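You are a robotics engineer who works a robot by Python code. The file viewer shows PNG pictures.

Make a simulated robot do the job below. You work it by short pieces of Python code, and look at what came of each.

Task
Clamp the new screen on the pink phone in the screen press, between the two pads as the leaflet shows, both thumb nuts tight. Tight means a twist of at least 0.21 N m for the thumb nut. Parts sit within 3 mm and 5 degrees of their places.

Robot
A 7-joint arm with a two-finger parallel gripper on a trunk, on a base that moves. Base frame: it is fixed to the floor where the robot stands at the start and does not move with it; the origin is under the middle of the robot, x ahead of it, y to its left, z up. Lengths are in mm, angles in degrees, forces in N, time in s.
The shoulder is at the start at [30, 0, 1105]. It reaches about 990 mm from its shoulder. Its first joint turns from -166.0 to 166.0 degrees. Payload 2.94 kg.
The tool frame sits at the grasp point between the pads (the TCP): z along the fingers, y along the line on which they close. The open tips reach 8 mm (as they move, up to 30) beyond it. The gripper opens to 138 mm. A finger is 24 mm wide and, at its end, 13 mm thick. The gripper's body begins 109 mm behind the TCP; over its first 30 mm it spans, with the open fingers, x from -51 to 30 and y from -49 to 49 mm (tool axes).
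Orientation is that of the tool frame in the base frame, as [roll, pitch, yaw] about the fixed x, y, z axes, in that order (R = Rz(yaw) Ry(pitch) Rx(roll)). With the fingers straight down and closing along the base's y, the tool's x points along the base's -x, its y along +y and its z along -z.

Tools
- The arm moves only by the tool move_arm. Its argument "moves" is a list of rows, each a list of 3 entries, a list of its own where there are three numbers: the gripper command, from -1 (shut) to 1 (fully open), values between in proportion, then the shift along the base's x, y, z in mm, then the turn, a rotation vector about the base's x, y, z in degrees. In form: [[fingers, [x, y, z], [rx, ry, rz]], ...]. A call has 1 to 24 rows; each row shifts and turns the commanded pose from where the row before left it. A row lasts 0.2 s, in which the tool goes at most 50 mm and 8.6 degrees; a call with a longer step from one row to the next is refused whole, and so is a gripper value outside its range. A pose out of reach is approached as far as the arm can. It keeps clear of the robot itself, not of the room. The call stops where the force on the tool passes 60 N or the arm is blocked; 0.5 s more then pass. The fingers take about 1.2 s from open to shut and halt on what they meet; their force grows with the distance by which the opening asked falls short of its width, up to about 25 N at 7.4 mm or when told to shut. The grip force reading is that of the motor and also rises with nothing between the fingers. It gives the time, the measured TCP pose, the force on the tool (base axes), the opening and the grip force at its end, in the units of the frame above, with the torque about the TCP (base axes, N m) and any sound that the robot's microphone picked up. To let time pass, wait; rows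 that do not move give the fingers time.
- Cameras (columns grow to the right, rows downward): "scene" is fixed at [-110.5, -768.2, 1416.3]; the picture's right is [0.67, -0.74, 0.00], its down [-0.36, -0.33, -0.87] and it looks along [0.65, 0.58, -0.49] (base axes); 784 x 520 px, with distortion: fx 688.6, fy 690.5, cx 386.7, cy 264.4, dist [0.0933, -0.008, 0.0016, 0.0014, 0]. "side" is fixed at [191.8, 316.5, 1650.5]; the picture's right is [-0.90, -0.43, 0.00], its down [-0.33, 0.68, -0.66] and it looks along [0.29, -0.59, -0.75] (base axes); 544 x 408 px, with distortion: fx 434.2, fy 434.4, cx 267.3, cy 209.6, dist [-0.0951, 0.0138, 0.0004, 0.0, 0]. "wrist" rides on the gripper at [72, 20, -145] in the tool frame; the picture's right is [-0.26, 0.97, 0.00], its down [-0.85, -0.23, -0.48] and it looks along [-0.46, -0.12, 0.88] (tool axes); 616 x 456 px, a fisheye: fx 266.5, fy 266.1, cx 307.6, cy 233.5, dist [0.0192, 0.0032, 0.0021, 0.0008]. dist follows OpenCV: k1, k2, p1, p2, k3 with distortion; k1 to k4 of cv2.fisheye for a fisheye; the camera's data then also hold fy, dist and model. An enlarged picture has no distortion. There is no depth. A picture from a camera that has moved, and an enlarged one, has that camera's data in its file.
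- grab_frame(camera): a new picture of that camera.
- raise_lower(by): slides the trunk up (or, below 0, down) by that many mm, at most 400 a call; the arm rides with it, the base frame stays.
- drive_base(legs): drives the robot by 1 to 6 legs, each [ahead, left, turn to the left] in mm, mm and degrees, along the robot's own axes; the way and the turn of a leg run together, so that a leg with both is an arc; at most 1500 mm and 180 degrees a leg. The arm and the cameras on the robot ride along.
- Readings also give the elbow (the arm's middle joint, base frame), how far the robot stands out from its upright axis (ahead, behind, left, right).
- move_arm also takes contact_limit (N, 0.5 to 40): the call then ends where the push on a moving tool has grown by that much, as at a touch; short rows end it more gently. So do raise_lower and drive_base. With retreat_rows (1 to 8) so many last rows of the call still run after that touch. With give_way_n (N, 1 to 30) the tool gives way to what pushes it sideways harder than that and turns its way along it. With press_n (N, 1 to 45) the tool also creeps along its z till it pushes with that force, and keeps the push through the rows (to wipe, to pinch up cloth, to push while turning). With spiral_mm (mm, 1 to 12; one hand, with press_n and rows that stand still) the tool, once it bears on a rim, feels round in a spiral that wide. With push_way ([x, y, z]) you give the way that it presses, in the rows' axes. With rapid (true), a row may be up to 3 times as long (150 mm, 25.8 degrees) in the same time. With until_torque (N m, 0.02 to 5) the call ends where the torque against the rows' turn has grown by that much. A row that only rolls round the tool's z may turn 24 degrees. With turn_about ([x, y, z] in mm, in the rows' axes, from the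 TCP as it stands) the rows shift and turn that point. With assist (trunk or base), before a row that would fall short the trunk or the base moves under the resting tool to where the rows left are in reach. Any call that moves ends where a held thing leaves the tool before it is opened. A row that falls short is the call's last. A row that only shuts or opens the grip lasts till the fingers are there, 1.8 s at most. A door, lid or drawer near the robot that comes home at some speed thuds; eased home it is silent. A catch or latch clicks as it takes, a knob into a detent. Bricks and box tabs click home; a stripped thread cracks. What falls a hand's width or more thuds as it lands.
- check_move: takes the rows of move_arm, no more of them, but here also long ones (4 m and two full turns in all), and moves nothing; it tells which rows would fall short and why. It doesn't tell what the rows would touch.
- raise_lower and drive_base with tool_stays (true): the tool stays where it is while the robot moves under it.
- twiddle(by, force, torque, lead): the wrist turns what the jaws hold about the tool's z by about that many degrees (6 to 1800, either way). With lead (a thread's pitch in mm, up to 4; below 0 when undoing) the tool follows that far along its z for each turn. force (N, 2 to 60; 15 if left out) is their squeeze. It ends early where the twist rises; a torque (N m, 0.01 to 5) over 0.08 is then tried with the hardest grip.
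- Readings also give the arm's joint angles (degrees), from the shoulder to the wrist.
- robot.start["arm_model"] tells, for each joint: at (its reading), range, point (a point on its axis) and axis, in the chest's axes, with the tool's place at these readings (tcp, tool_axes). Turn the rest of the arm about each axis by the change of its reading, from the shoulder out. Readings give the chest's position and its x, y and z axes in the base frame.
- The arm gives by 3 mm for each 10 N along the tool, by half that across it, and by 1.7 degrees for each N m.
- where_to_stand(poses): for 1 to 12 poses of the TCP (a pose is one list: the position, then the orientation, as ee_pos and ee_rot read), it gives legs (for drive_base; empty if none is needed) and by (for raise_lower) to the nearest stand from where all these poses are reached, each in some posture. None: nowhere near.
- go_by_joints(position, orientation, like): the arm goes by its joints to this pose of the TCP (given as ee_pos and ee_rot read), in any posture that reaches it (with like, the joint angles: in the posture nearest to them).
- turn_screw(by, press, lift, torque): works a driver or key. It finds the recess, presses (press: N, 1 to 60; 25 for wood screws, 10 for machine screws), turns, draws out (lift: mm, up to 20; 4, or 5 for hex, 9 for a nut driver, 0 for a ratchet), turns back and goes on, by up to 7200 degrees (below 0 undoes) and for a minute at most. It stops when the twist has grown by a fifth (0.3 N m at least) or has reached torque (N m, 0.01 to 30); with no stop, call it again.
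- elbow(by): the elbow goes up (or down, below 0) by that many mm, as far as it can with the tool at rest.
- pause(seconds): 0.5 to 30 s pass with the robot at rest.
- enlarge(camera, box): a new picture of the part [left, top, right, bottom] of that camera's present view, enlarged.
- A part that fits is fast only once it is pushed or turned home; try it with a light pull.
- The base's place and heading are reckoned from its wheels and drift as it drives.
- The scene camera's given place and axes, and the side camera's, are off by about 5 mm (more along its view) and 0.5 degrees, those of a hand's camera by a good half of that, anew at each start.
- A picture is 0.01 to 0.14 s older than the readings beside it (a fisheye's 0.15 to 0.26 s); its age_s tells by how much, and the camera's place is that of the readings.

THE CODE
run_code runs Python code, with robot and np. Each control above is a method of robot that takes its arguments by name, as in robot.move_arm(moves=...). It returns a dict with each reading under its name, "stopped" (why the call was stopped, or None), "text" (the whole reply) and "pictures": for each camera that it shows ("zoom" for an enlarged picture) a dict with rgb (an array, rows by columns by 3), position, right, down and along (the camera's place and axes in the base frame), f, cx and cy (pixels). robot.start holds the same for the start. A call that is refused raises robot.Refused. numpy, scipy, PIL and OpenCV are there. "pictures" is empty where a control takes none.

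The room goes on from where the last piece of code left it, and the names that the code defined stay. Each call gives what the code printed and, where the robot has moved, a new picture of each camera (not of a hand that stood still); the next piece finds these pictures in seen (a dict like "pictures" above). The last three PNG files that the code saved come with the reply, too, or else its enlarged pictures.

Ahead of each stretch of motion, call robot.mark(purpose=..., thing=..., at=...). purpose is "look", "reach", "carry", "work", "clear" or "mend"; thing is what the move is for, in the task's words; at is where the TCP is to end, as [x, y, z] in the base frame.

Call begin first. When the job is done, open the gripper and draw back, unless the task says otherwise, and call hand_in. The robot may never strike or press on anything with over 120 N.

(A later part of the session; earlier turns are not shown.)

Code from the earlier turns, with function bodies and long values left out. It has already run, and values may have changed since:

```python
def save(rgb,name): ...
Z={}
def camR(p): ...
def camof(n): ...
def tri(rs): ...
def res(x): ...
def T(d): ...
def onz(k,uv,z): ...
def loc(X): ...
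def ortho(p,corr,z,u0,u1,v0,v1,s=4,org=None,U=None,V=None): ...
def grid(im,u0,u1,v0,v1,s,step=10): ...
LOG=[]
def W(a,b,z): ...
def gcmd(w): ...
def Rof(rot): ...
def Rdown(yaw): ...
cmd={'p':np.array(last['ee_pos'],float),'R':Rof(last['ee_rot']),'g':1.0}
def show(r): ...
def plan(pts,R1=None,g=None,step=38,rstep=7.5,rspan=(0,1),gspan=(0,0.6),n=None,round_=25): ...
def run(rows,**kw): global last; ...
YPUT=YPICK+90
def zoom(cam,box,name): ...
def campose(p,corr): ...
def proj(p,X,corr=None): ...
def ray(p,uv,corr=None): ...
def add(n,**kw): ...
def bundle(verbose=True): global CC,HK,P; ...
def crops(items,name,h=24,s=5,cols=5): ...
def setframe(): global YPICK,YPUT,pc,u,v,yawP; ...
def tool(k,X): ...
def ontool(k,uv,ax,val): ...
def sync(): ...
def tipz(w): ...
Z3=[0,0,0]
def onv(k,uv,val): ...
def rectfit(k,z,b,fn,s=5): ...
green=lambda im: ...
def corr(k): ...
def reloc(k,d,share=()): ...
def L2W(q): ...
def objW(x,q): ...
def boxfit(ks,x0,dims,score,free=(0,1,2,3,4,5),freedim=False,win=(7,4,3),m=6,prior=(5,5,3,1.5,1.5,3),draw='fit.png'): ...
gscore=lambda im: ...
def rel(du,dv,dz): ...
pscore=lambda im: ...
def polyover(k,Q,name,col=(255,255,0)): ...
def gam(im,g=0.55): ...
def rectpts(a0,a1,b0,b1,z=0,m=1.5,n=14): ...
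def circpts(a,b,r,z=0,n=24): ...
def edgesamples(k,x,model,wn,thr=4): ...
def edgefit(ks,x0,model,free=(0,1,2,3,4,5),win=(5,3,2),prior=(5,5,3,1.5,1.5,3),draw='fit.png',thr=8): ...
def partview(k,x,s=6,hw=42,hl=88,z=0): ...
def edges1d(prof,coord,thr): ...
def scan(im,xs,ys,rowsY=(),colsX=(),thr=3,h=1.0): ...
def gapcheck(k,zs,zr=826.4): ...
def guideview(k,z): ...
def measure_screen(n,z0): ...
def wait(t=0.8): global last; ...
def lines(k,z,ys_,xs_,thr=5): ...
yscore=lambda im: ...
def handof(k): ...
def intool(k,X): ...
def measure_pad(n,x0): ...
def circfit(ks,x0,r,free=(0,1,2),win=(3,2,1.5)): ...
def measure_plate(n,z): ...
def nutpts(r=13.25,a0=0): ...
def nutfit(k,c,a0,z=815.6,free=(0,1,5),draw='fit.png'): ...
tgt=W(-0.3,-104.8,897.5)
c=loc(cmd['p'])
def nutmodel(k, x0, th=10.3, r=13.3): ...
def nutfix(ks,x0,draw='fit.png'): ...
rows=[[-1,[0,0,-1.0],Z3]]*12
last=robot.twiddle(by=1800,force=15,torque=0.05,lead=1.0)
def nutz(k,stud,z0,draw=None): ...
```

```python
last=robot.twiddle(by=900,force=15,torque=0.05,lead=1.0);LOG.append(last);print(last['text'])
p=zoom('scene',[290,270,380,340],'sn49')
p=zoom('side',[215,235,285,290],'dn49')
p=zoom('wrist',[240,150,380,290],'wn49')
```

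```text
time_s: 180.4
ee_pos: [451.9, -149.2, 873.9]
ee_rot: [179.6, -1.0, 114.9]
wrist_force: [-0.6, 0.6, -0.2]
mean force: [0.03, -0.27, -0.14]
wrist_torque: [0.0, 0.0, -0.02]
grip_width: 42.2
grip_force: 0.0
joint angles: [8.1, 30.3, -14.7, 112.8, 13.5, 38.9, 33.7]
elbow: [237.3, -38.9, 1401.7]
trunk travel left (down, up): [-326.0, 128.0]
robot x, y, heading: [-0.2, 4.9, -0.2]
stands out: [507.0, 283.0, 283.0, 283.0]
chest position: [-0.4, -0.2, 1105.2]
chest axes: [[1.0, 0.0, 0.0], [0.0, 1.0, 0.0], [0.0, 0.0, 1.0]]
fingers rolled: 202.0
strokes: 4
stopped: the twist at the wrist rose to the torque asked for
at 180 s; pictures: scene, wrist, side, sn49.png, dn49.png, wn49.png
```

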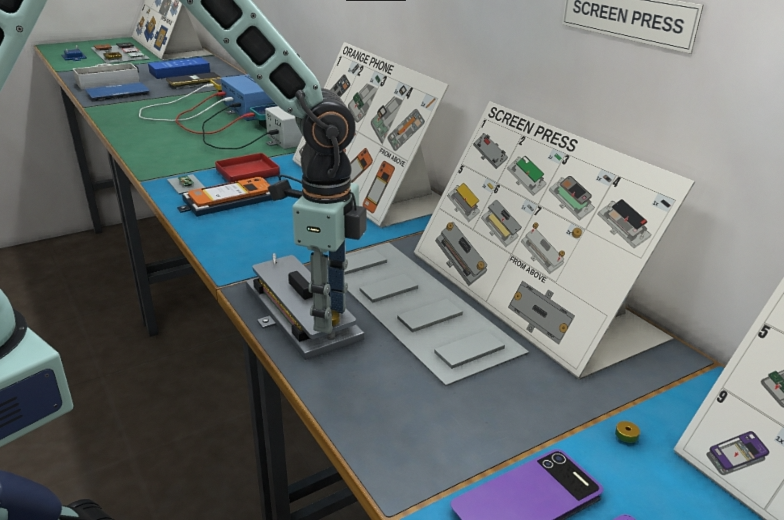

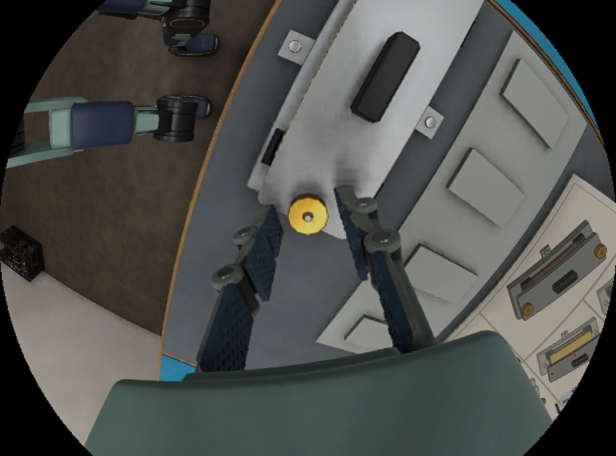

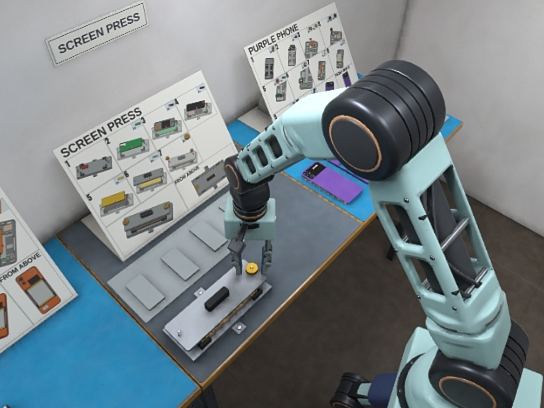

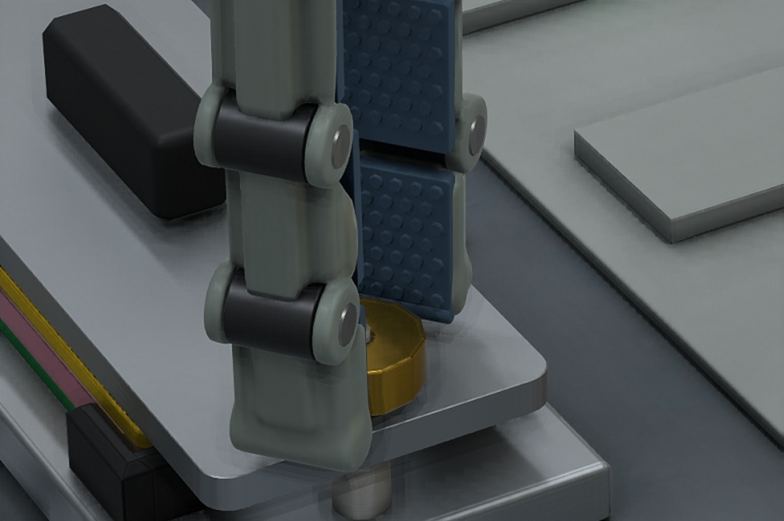

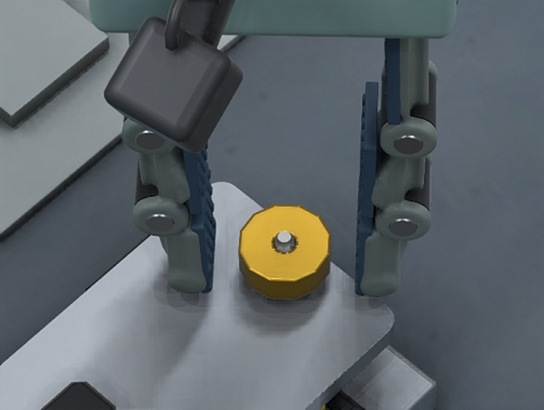

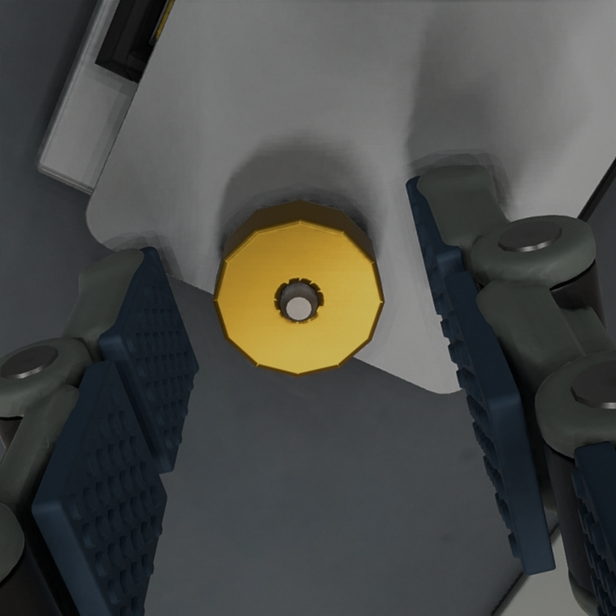

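```python
nutz('dn49',(0.05,-103.8),854.7)
p=zoom('scene',[235,245,385,365],'sp49');p=zoom('side',[150,240,290,360],'dp49')
def platefit(ks,draw='fit.png'):
    M={}
    for k in ks:
        cpos=loc(campose(Z[k],corr(k))[1])
        M[k]=[((sx*37.9,t,-7.3 if sx*cpos[0]>0 else 0),(0,1,0)) for sx in (1,-1) for t in np.linspace(-105,105,50) if sx>0]+[((t,sy*115.7,0),(1,0,0)) for sy in (1,-1) for t in np.linspace(-30,30,20)]+[((-37.9,t,0),(0,1,0)) for t in np.linspace(-105,105,50)]
    return edgefit(ks,[0,0,839.8,0,0,0],M,win=(4,2.5,2),draw=draw,thr=6)
platefit(['sp40','dp40'],draw=None);platefit(['sp49','dp49'])
print('purple leaflet corner',loc(T({'sn2':(648,362),'dn':(285,14)})),'press leaflet corner',loc(T({'leaf':(440,505),'dn':(68,173)})), 'top corner',loc(T({'leaf':(639,156),'leaf2':(380,19)})))
sync()
tgt=W(231.3,-459.2,858)
c=loc(cmd['p'])
rows=plan([W(c[0],c[1],915),W(231.3,-459.2,905),tgt],Rdown(175.3),gcmd(42),step=44,rspan=(0.2,0.85),round_=28)
print(len(rows),robot.check_move(moves=rows)['text'])
```

```text
fit [   0.05 -103.8   854.96    0.      0.    -20.61] {'dn49': (62, 0.9)}
fit [   0.05 -103.8   854.99    0.      0.     10.61] {'dn49': (68, 0.91)}
fit [   0.05 -103.8   854.98    0.      0.      4.06] {'dn49': (72, 1.1)}
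fit [  0.33   0.49 840.04   0.13  -0.12  -0.08] {'sp40': (124, 0.2), 'dp40': (119, 0.54)}
fit [  0.83   0.7  839.81   0.35  -0.01   0.19] {'sp49': (113, 0.22), 'dp49': (130, 0.61)}
Traceback (most recent call last):
  File "code85", line 10, in <module>
    print('purple leaflet corner',loc(T({'sn2':(648,362),'dn':(285,14)})),'press leaflet corner',loc(T({'leaf':(440,505),'dn':(68,173)})), 'top corner',loc(T({'leaf':(639,156),'leaf2':(380,19)})))
                                                                                                     ~^^^^^^^^^^^^^^^^^^^^^^^^^^^^^^^^^^
  File "code9", line 2, in T
    return tri([ray(Z[k],uv,CC[camof(k)]) for k,uv in d.items()])
                               ~~~~~^^^
  File "code8", line 7, in camof
    def camof(n): return {'s':'scene','d':'side','w':'wrist'}[n[0]]
                         ~~~~~~~~~~~~~~~~~~~~~~~~~~~~~~~~~~~~^^^^^^
KeyError: 'l'
at 180 s; pictures: sp49.png, dp49.png, fit.png
```

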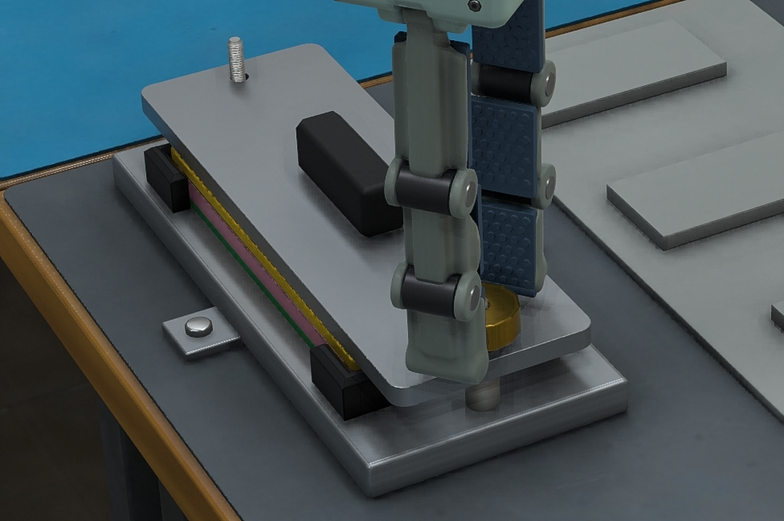

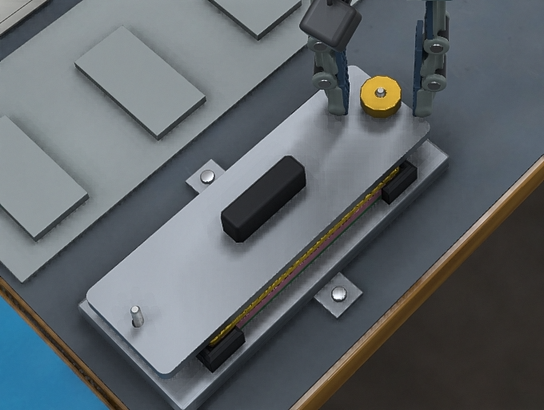

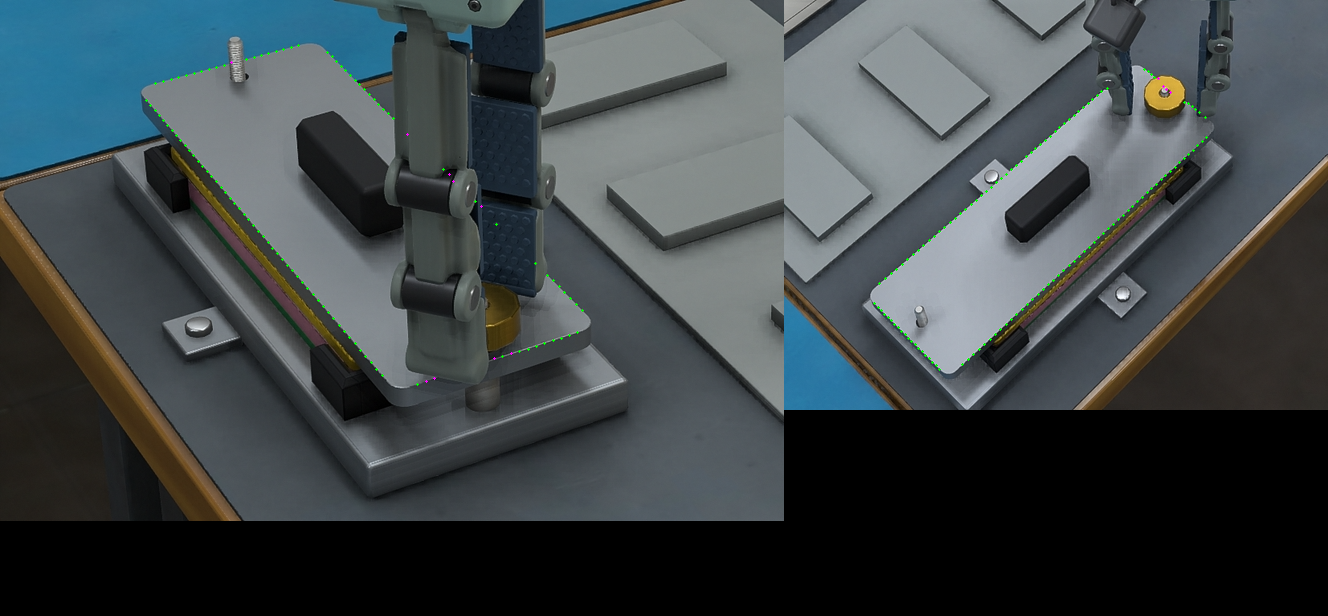

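```python
Z['sleaf']=Z['leaf'];Z['dleaf']=Z['leaf2']
print('purple leaflet corner',loc(T({'sn2':(648,362),'dn':(285,14)})),'press leaflet corner',loc(T({'sleaf':(440,505),'dn':(68,173)})), 'top corner',loc(T({'sleaf':(639,156),'dleaf':(380,19)})))
print(onz('sn2',(784,125),860), loc(onz('sn2',(648,362),802)), loc(onz('sn2',(784,470),802)))
sync()
tgt=W(231.3,-459.2,858)
c=loc(cmd['p'])
rows=plan([W(c[0],c[1],915),W(231.3,-459.2,905),tgt],Rdown(175.3),gcmd(42),step=44,rspan=(0.2,0.85),round_=28)
print(len(rows),robot.check_move(moves=rows)['text'])
```

```text
purple leaflet corner [ 261.7  -504.56  802.55] press leaflet corner [ 262.11 -349.15  804.22] top corner [ 409.61 -348.32 1064.88]
[ 600.41 -616.61  860.  ] [ 261.75 -504.33  802.  ] [ 260.85 -538.15  802.  ]
14 would fall short: row 11, 12 (row 11: the arm is stretched; short by 34.0 mm and 6.0 degrees; no clear posture reaches the last pose from here; it does with the base 200.0 mm ahead and 0.0 to the left; it does with the tool turned by [-23.0, -19.0, 0.0] degrees about the base axes; with assist the robot looks for a place from which the rows are in reach)
at 180 s; pictures: scene, wrist, side
```

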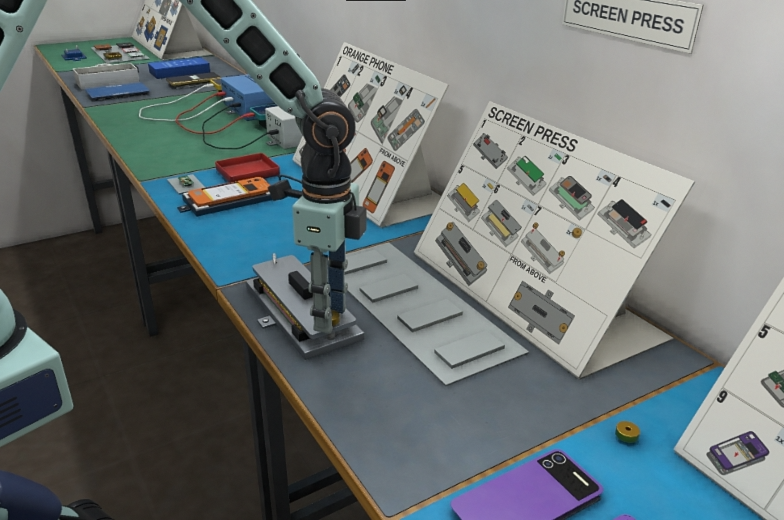

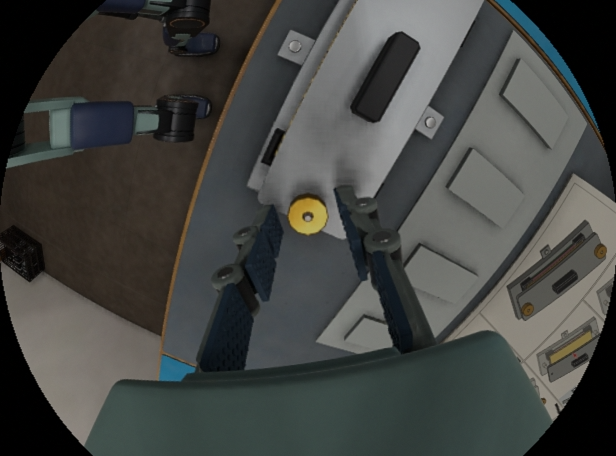

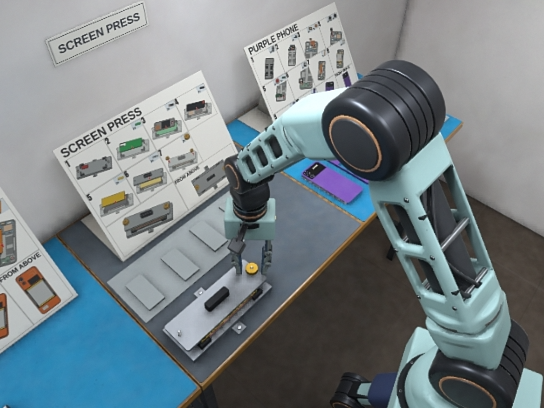

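```python
poses=[W(231.3,-459.2,835).tolist()+[180,0,175.3],W(231.3,-459.2,905).tolist()+[180,0,175.3],W(0,104,875).tolist()+[180,0,-118],W(0,-104,875).tolist()+[180,0,-118]]
print(robot.where_to_stand(poses=poses)['text'])
d=rel(25,-230,0);print(d)
for q in poses: print(np.linalg.norm(np.array(q[:2])-(np.array([30,0])+d[:2])))
print('table edge',loc(onz('sp',(135,400),800)),loc(onz('spl',(130,365),800)),'robot',loc(np.zeros(3)))
p=zoom('side',[300,200,544,408],'dfloor')
```

```text
legs: [[150.0, -150.0, 0.0]]
by: 0.0
[ -43.37 -227.25    0.  ]
668.1692925195272
668.1692925195272
594.1992128102596
471.1316511438662
table edge [-95.63 -22.93 800.  ] [ -95.14 -296.67  800.  ] robot [-474.85  -93.94    0.  ]
at 180 s; pictures: scene, wrist, side, dfloor.png
```

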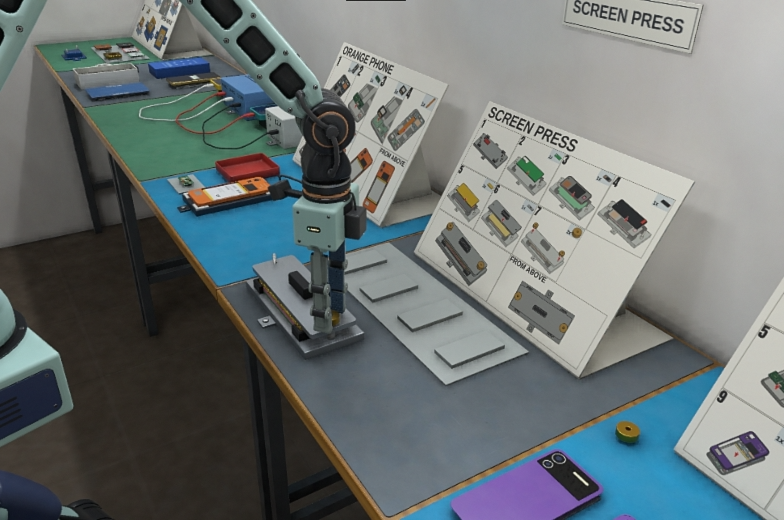

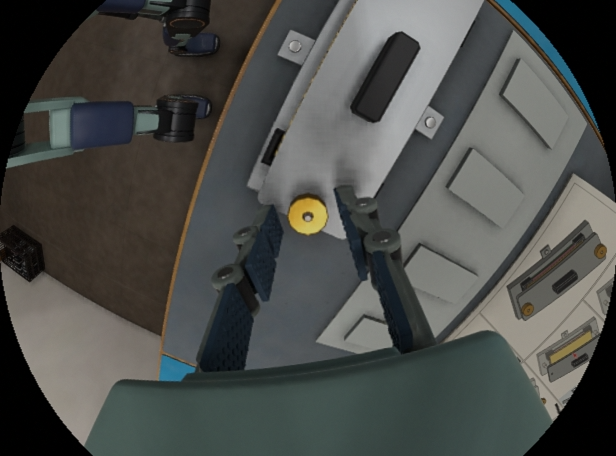

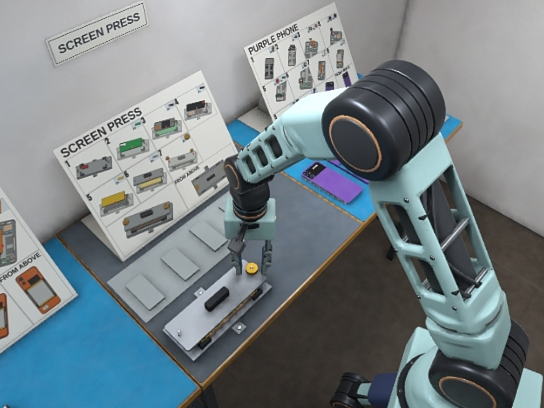

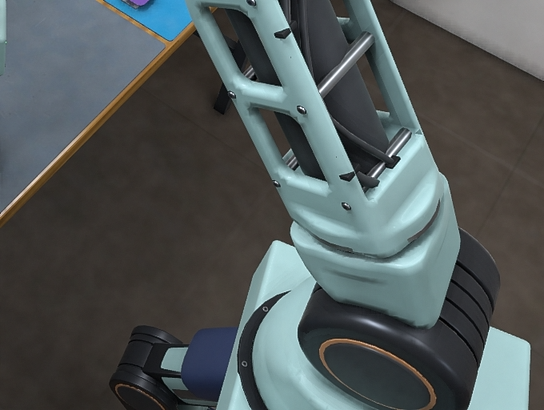

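```python
c=loc(cmd['p'])
tgt=W(c[0]+25,c[1]-12,918)
robot.mark(purpose='clear',thing='thumb nut',at=tgt.tolist())
r=run(plan([W(c[0],c[1],905),tgt],Rdown(120),step=20,rspan=(0.6,1),round_=14))
robot.mark(purpose='reach',thing='second thumb nut',at=(tgt+rel(25,-230,0)).tolist())
last=robot.drive_base(legs=[[-43,-227,0]]);LOG.append(last);print(last['text'])
```

```text
{'stopped': 'stopped in row 5: the held thing left the tool; the commanded pose is now the measured one', 'time_s': 181.7, 'ee_pos': [451.8, -149.5, 900.3], 'ee_rot': [179.2, -0.5, 114.9], 'wrist_force': [0.9, -0.1, 0.5], 'wrist_torque': [0.01, 0.0, 0.0], 'grip_width': 0.0, 'grip_force': 17.7, 'joint angles': [7.1, 27.3, -15.8, 112.3, 12.1, 41.7, 34.9]} loc [   0.92 -104.74  900.3 ]
  > stopped in row 5: the held thing left the tool; the commanded pose is now the measured one
cmd [ 451.8 -149.5  900.3] err [0. 0. 0.]
time_s: 184.3
ee_pos: [410.3, -372.7, 899.9]
ee_rot: [179.2, -0.5, 114.8]
wrist_force: [0.6, 0.1, 0.0]
wrist_torque: [0.01, -0.01, 0.01]
grip_width: 0.0
grip_force: 17.4
joint angles: [7.1, 27.3, -15.8, 112.3, 12.2, 41.7, 34.9]
elbow: [177.1, -252.1, 1411.0]
trunk travel left (down, up): [-326.0, 128.0]
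robot x, y, heading: [-42.5, -220.0, 0.0]
stands out: [507.0, 283.0, 283.0, 283.0]
chest position: [-42.4, -219.5, 1105.7]
chest axes: [[1.0, -0.0012, 0.0], [0.0012, 1.0, -0.0002], [0.0, 0.0002, 1.0]]
at 184 s; pictures: scene, wrist, side
```

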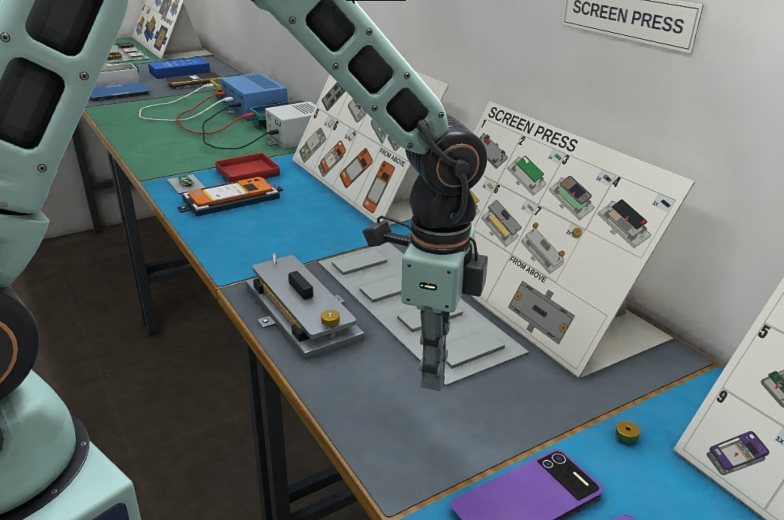

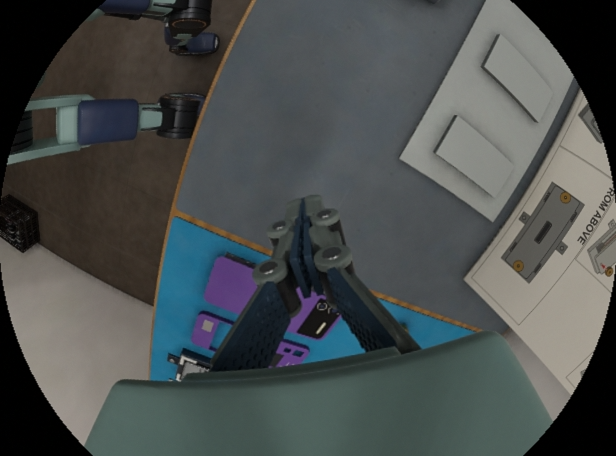

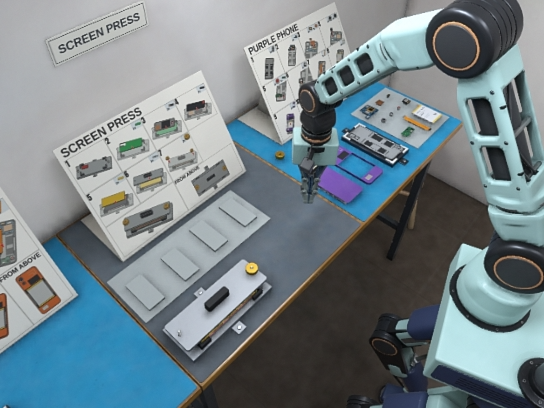

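```python
def sync():
    cmd['p']=np.array(last['ee_pos'],float);cmd['R']=Rof(last['ee_rot'])
    if last['grip_force']<3: cmd['g']=gcmd(last['grip_width'])
p=zoom('scene',[235,245,385,365],'sp50');p=zoom('side',[150,240,290,360],'dp50')
platefit(['sp50','dp50'],draw=None)
p=zoom('side',[215,235,285,290],'dn50');p=zoom('scene',[290,270,380,340],'sn50')
for a in (-10,0,10): nutfix(['sn50','dn50'],[0,-103.8,854.8,0,0,a],draw=None)
p=zoom('scene',[300,300,360,340],'sz50');save(gam(p['rgb'],0.7),'sz50.png')
print(LOG[-2]['text'])
```

```text
fit [  0.78   0.7  839.78   0.33   0.06   0.21] {'sp50': (139, 0.17), 'dp50': (136, 0.71)}
fit [   0.28 -103.42  854.42    0.      0.    -19.27] {'sn50': (80, 0.34), 'dn50': (70, 0.98)}
fit [   0.32 -103.44  854.44    0.      0.      6.5 ] {'sn50': (74, 0.45), 'dn50': (70, 0.81)}
fit [   0.19 -103.48  854.49    0.      0.     10.47] {'sn50': (83, 0.28), 'dn50': (67, 0.66)}
time_s: 181.7
ee_pos: [451.8, -149.5, 900.3]
ee_rot: [179.2, -0.5, 114.9]
wrist_force: [0.9, -0.1, 0.5]
wrist_torque: [0.01, 0.0, 0.0]
grip_width: 0.0
grip_force: 17.7
joint angles: [7.1, 27.3, -15.8, 112.3, 12.1, 41.7, 34.9]
elbow: [223.1, -32.2, 1412.2]
joints allow a turn about the tool's z of: [180.0, -270.0]
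trunk travel left (down, up): [-326.0, 128.0]
robot x, y, heading: [-0.2, 4.9, -0.2]
stands out: [508.0, 283.0, 283.0, 283.0]
chest position: [-0.4, -0.3, 1105.3]
chest axes: [[1.0, 0.0, 0.0], [0.0, 1.0, 0.0001], [0.0, -0.0001, 1.0]]
stopped in row 5: the held thing left the tool; the commanded pose is now the measured one
at 184 s; pictures: dn50.png, sn50.png, sz50.png
```

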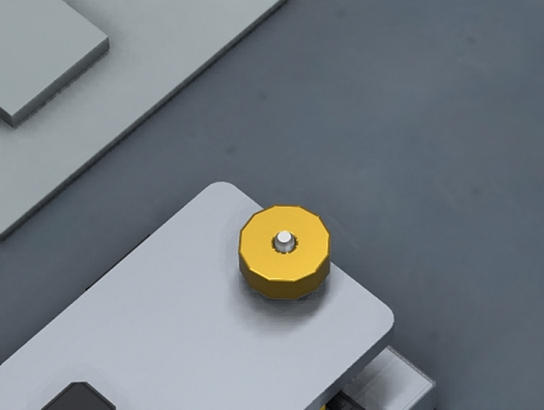

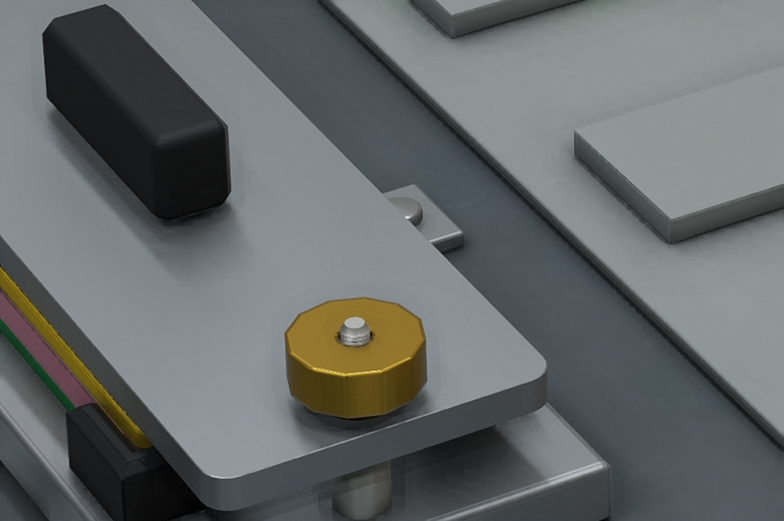

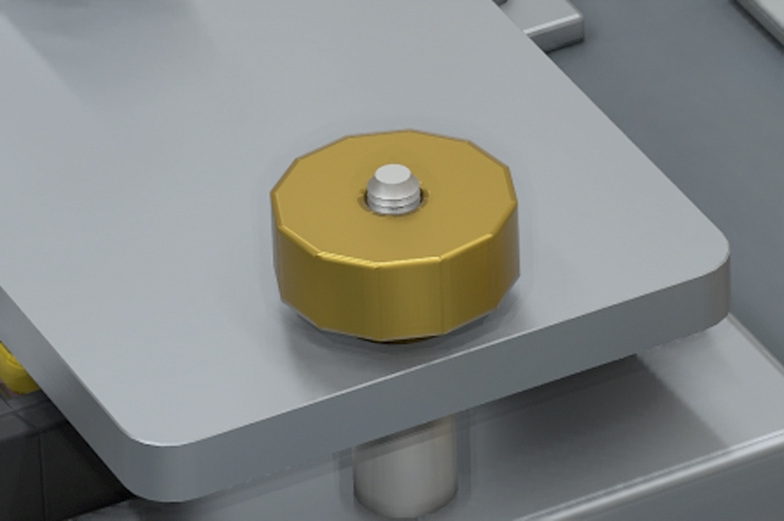

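```python
sync();cmd['g']=-1.0
tgt=W(231.3,-459.2,860)
rows=plan([W(226,-456,897),tgt],Rdown(175.3),gcmd(44),step=36,rspan=(0,0.85),gspan=(0,0.5),round_=30)+[[gcmd(44),Z3,Z3]]*2
print(len(rows),robot.check_move(moves=rows)['text'])
robot.mark(purpose='reach',thing='second thumb nut',at=tgt.tolist())
r=run(rows)
p=zoom('wrist',[240,130,380,270],'wn51')
p=zoom('scene',[575,370,685,460],'sn51')
x=nutfit('wn51',(231.3,-459.2),12.3)
```

```text
12 every row is in reach
{'stopped': None, 'time_s': 186.8, 'ee_pos': [569.7, -555.4, 860.6], 'ee_rot': [179.9, 0.2, 175.3], 'wrist_force': [-0.9, -0.4, -0.4], 'wrist_torque': [0.01, 0.0, -0.02], 'grip_width': 44.0, 'grip_force': 0.0, 'joint angles': [28.9, 62.7, -2.1, 50.7, 2.1, 66.4, -26.2]} loc [ 232.39 -458.41  860.6 ]
  > mean force: [-0.13, -0.18, -0.51]
cmd [ 568.42 -555.84  860.  ] err [1.28 0.44 0.6 ]
fit [ 231.02 -459.23  815.6     0.      0.     10.25] {'wn51': (35, 1.26)}
in tool [ 1.67 -0.66 45.02] hand [ 232.34 -458.25  860.63]
at 187 s; pictures: scene, wrist, side, wn51.png, sn51.png, fit.png
```

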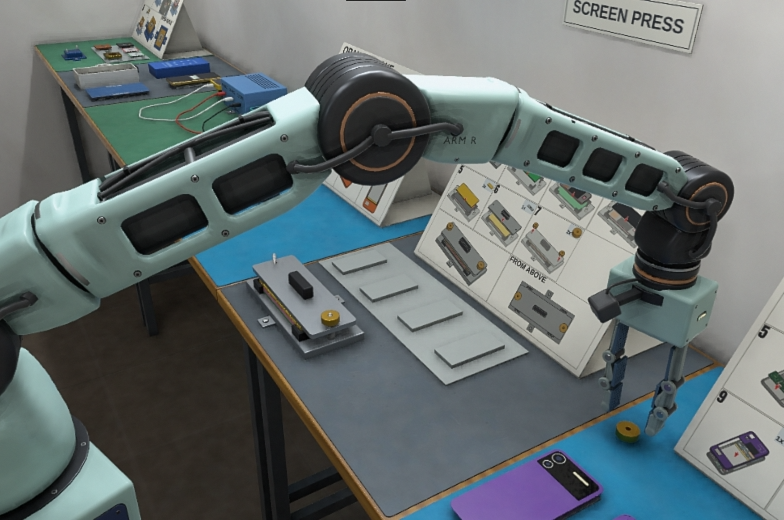

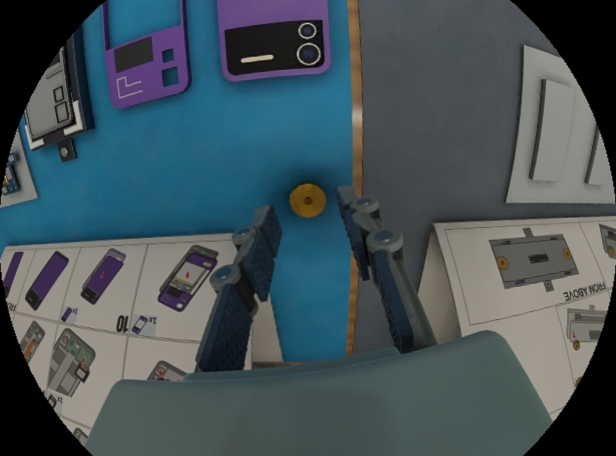

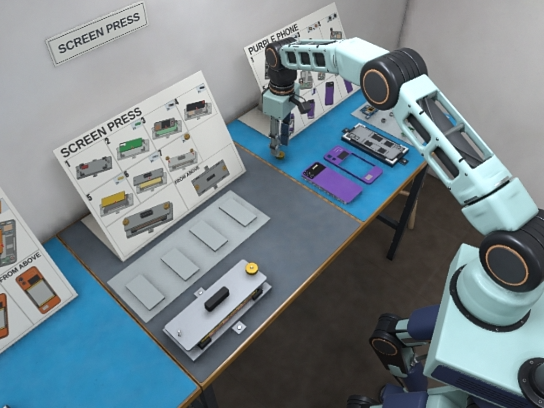

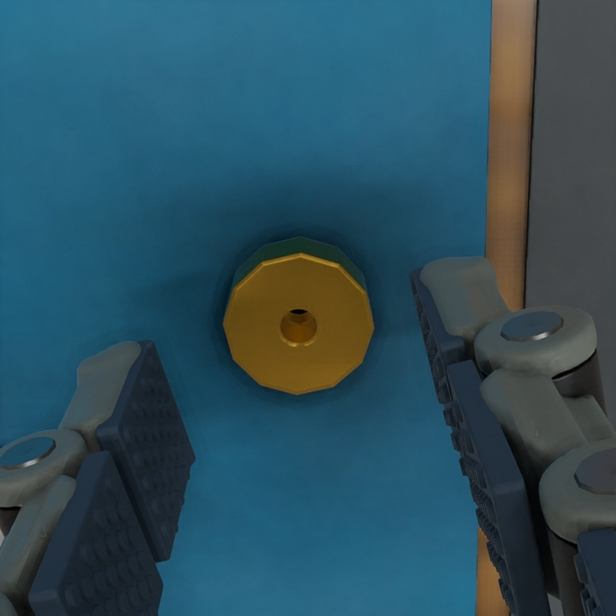

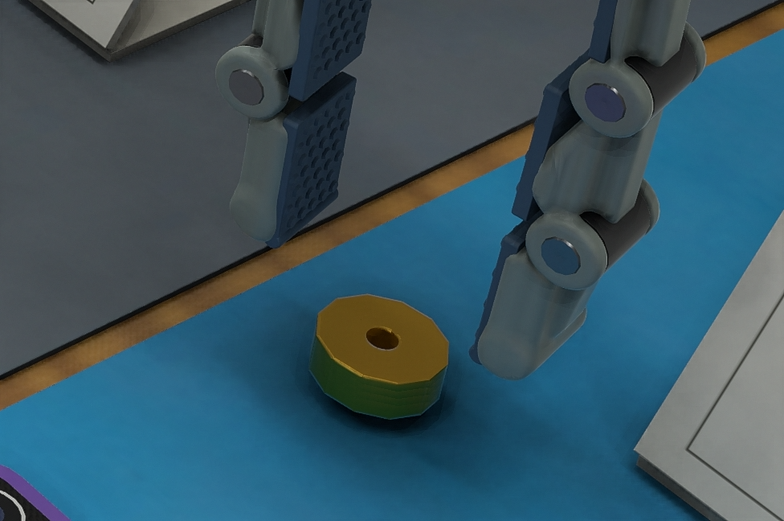

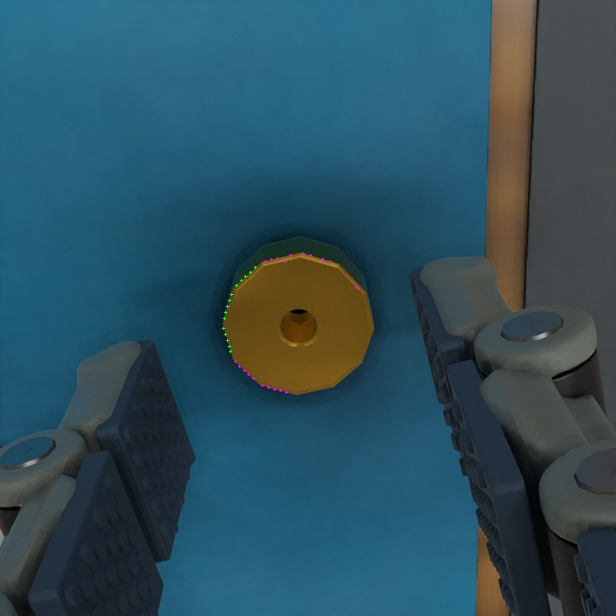

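```python
def raytool(k,uv,zt):
    c,d=ray(Z[k],uv,corr(k));p0,R0=handof(k);c=R0.inv().apply(c-p0);d=R0.inv().apply(d);return c+d*(zt-c[2])/d[2]
AX=raytool('wn49',(299.5,297.7),20.0);print('axis',AX,raytool('wn47',(300,301.5),20.2))
q=raytool('wn51',(298.5,324),45.0);print('nut',q)
x=edgefit(['wn51'],[231.5,-458,815.6,0,0,12.3],nutpts(13.4),free=(0,1,2,5),win=(14,7,4),prior=(5,5,3,1,1,5),draw=None);q=intool('wn51',L2W(x[:3]));print(q)
dxy=handof('wn51')[1].apply(np.r_[(q-AX)[:2],0]);print(dxy)
tgt=cmd['p']+np.r_[dxy[:2]*0.7,-24.2]
rows=plan([tgt],None,gcmd(35),step=9)+[[gcmd(35),Z3,Z3]]*2
robot.mark(purpose='reach',thing='second thumb nut',at=tgt.tolist())
r=run(rows)
p=zoom('wrist',[240,150,380,290],'wn52')
x=edgefit(['wn52'],[231.5,-458,815.6,0,0,12.3],nutpts(13.4),free=(0,1,2,5),win=(14,7,4),prior=(5,5,3,1,1,5),draw='fit.png');q=intool('wn52',L2W(x[:3]));print(q)
p=zoom('scene',[575,370,685,460],'sn52')
```

```text
axis [ 0.08 -0.13 20.  ] [-0.68 -0.26 20.2 ]
nut [ 1.65  0.12 45.  ]
fit [ 230.37 -458.5   817.81    0.      0.     10.35] {'wn51': (60, 0.06)}
[ 2.14  0.19 42.81]
[-2.03  0.49 -0.01]
{'stopped': None, 'time_s': 188.3, 'ee_pos': [566.7, -554.4, 836.5], 'ee_rot': [-180.0, 0.2, 175.3], 'wrist_force': [-1.0, -0.1, -0.7], 'wrist_torque': [-0.01, 0.0, 0.01], 'grip_width': 34.8, 'grip_force': 0.0, 'joint angles': [29.0, 63.9, -2.1, 52.4, 2.2, 63.5, -26.2]} loc [ 229.23 -458.33  836.5 ]
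  > mean force: [0.2, 0.33, 0.03]
cmd [ 567.  -555.5  835.8] err [-0.3  1.1  0.7]
fit [ 230.28 -459.71  816.86    0.      0.     10.5 ] {'wn52': (60, 0.07)}
[-0.71 -0.84 19.54]
at 188 s; pictures: scene, wrist, side, wn52.png, fit.png, sn52.png
```

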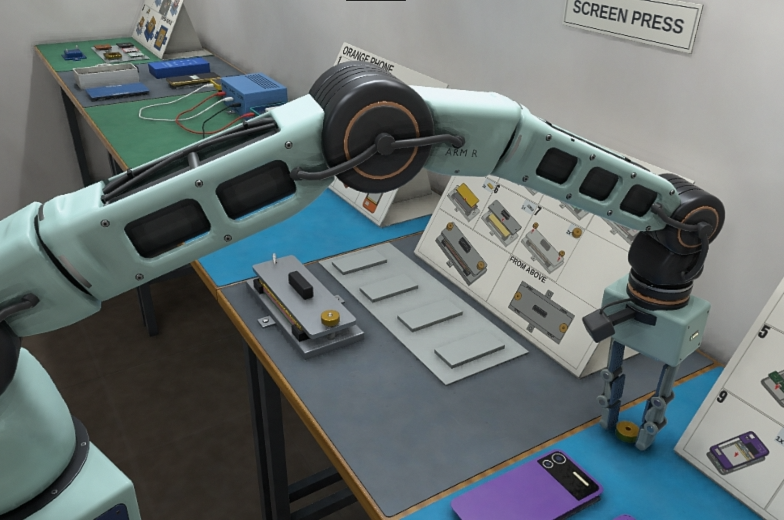

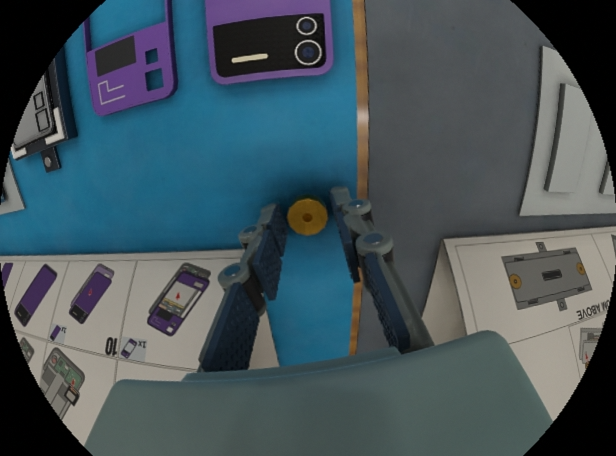

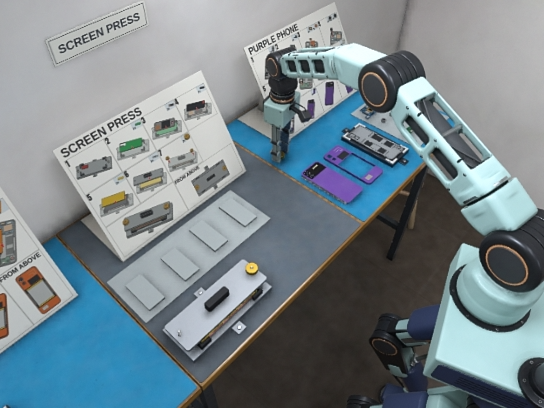

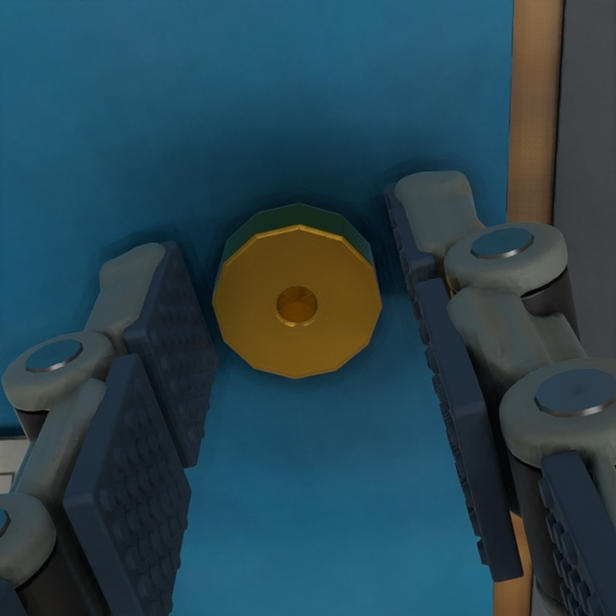

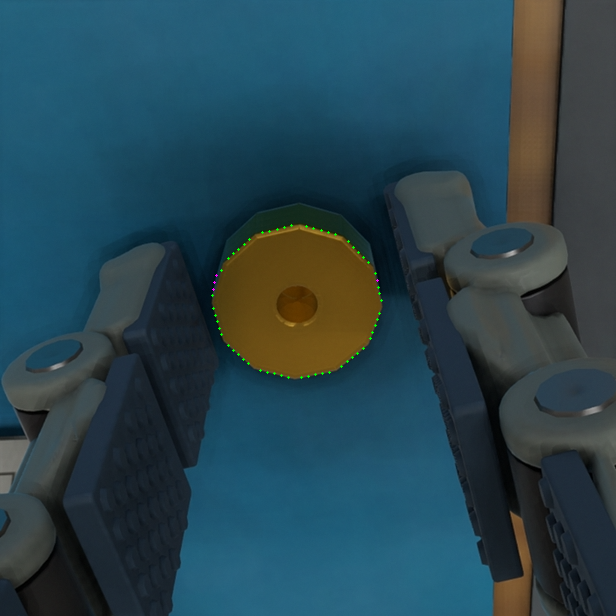

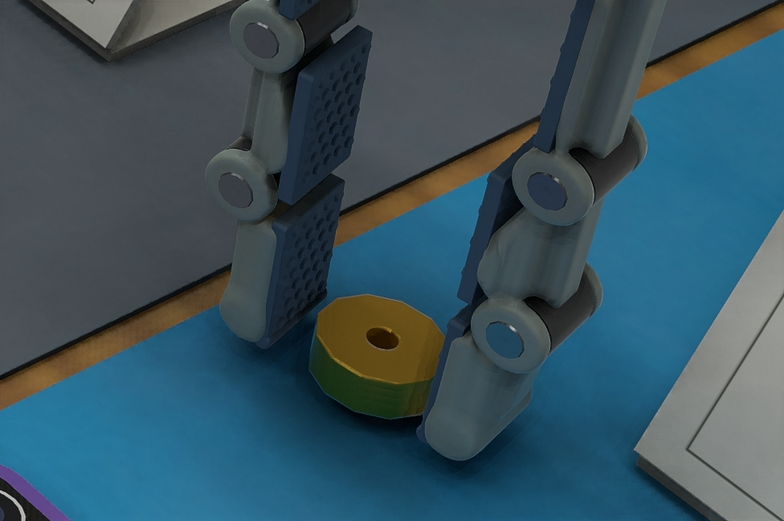

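```python
r=run([[-1,Z3,Z3]])
if 26<r['grip_width']<30:
    tgt=W(0.0,103.3,897.0)
    c=loc(cmd['p'])
    rows=plan([W(c[0],c[1],922),W(0.0,103.3,928),tgt],Rdown(YPUT-11.5),step=42,rspan=(0.15,0.85),round_=34)+[[-1,Z3,Z3]]*2
    print(len(rows),robot.check_move(moves=rows)['text'])
    robot.mark(purpose='carry',thing='second thumb nut',at=tgt.tolist())
    r=run(rows)
    p=zoom('wrist',[240,150,380,290],'wn53')
    p=zoom('scene',[235,212,325,282],'sn53')
    p=zoom('side',[145,297,215,352],'dn53')
```

```text
{'stopped': None, 'time_s': 189.1, 'ee_pos': [566.6, -554.5, 836.5], 'ee_rot': [-180.0, 0.2, 175.3], 'wrist_force': [0.1, 0.0, 0.0], 'wrist_torque': [-0.02, 0.0, 0.01], 'grip_width': 26.1, 'grip_force': 25.2, 'joint angles': [29.0, 63.9, -2.1, 52.4, 2.2, 63.5, -26.2]} loc [ 229.17 -458.45  836.5 ]
  > mean force: [0.14, -0.16, 0.0]
cmd [ 567.  -555.5  835.8] err [-0.4  1.   0.7]
21 every row is in reach
{'stopped': None, 'time_s': 193.5, 'ee_pos': [509.5, 49.2, 895.4], 'ee_rot': [179.9, 0.2, -118.6], 'wrist_force': [0.3, 0.7, -1.0], 'wrist_torque': [-0.01, 0.02, -0.02], 'grip_width': 26.1, 'grip_force': 25.2, 'joint angles': [-18.2, 46.0, 14.8, 79.0, -12.6, 56.4, -25.8]} loc [ -2.02 102.14 895.4 ]
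  > mean force: [0.03, -0.09, -0.61]
cmd [511.77  49.72 897.  ] err [-2.27 -0.52 -1.6 ]
at 194 s; pictures: scene, wrist, side, wn53.png, sn53.png, dn53.png
```

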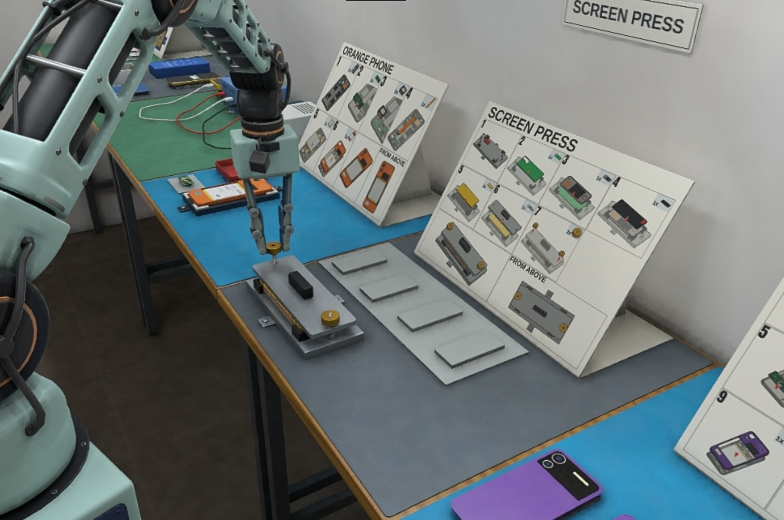

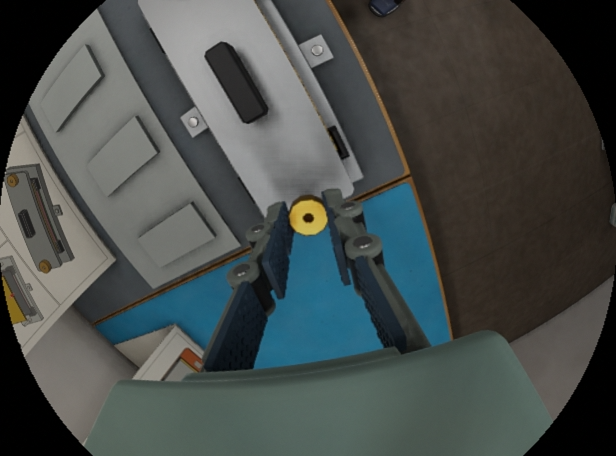

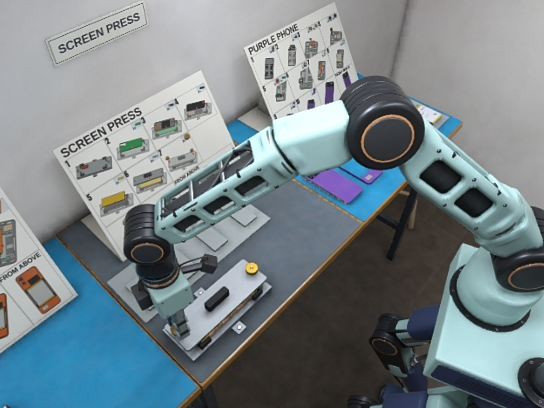

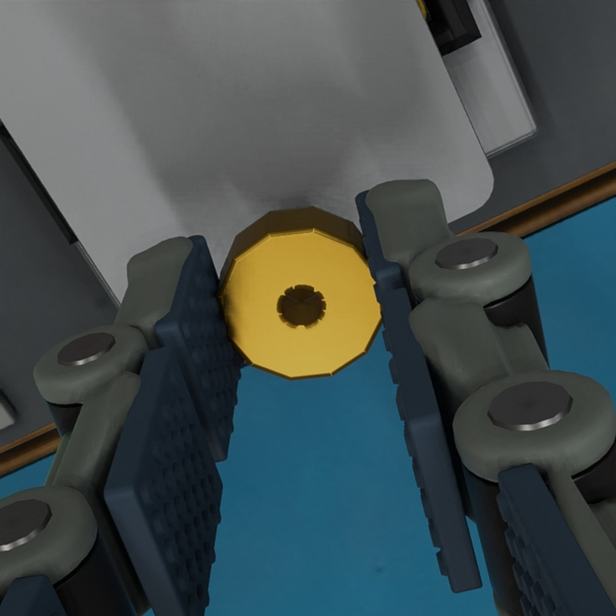

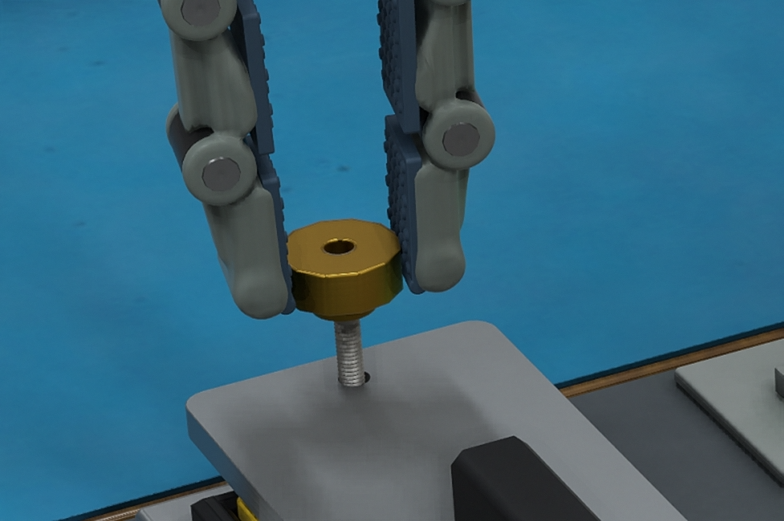

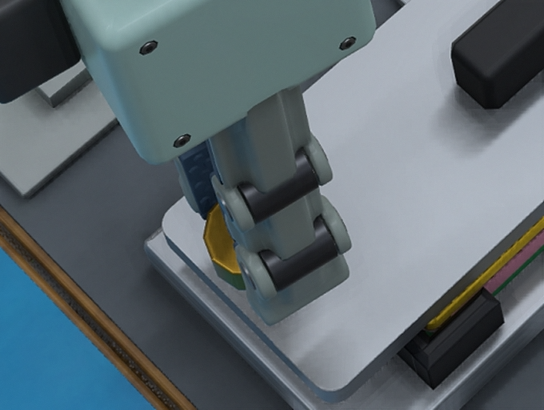

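```python
for a in (-20,-2):
    x=nutfix(['sn53','dn53'],[-1.5,103,875.6,0,0,a],draw='fit.png')
x6=edgefit(['sn53','dn53'],x,{k:nutmodel(k,x) for k in ['sn53','dn53']},win=(3,2),prior=(5,5,5,4,4,5),draw=None,thr=6)
xw=edgefit(['wn53'],[-2,103,875.6,0,0,x[5]],nutpts(12.93)+circpts(0,0,3.25,z=-0.3),free=(0,1,2,5),win=(14,7,4),prior=(5,5,3,1,1,9),draw=None);print(intool('wn53',L2W(xw[:3])))
p=zoom('scene',[255,236,295,266],'sz53');save(gam(p['rgb'],0.7),'sz53.png')
p=zoom('wrist',[170,5,430,260],'wp53')
```

```text
fit [ -0.87 103.99 874.77   0.     0.   -18.72] {'sn53': (69, 0.35), 'dn53': (28, 1.28)}
fit [ -0.86 104.02 874.79   0.     0.    -2.04] {'sn53': (76, 0.4), 'dn53': (28, 1.07)}
fit [ -0.86 103.96 874.82  -0.42  -0.17  -0.16] {'sn53': (76, 0.45), 'dn53': (22, 0.53)}
fit [ -4.27  99.58 883.41   0.     0.     9.48] {'wn53': (40, 0.99)}
[ 5.12  2.02 11.98]
at 194 s; pictures: fit.png, sz53.png, wp53.png
```

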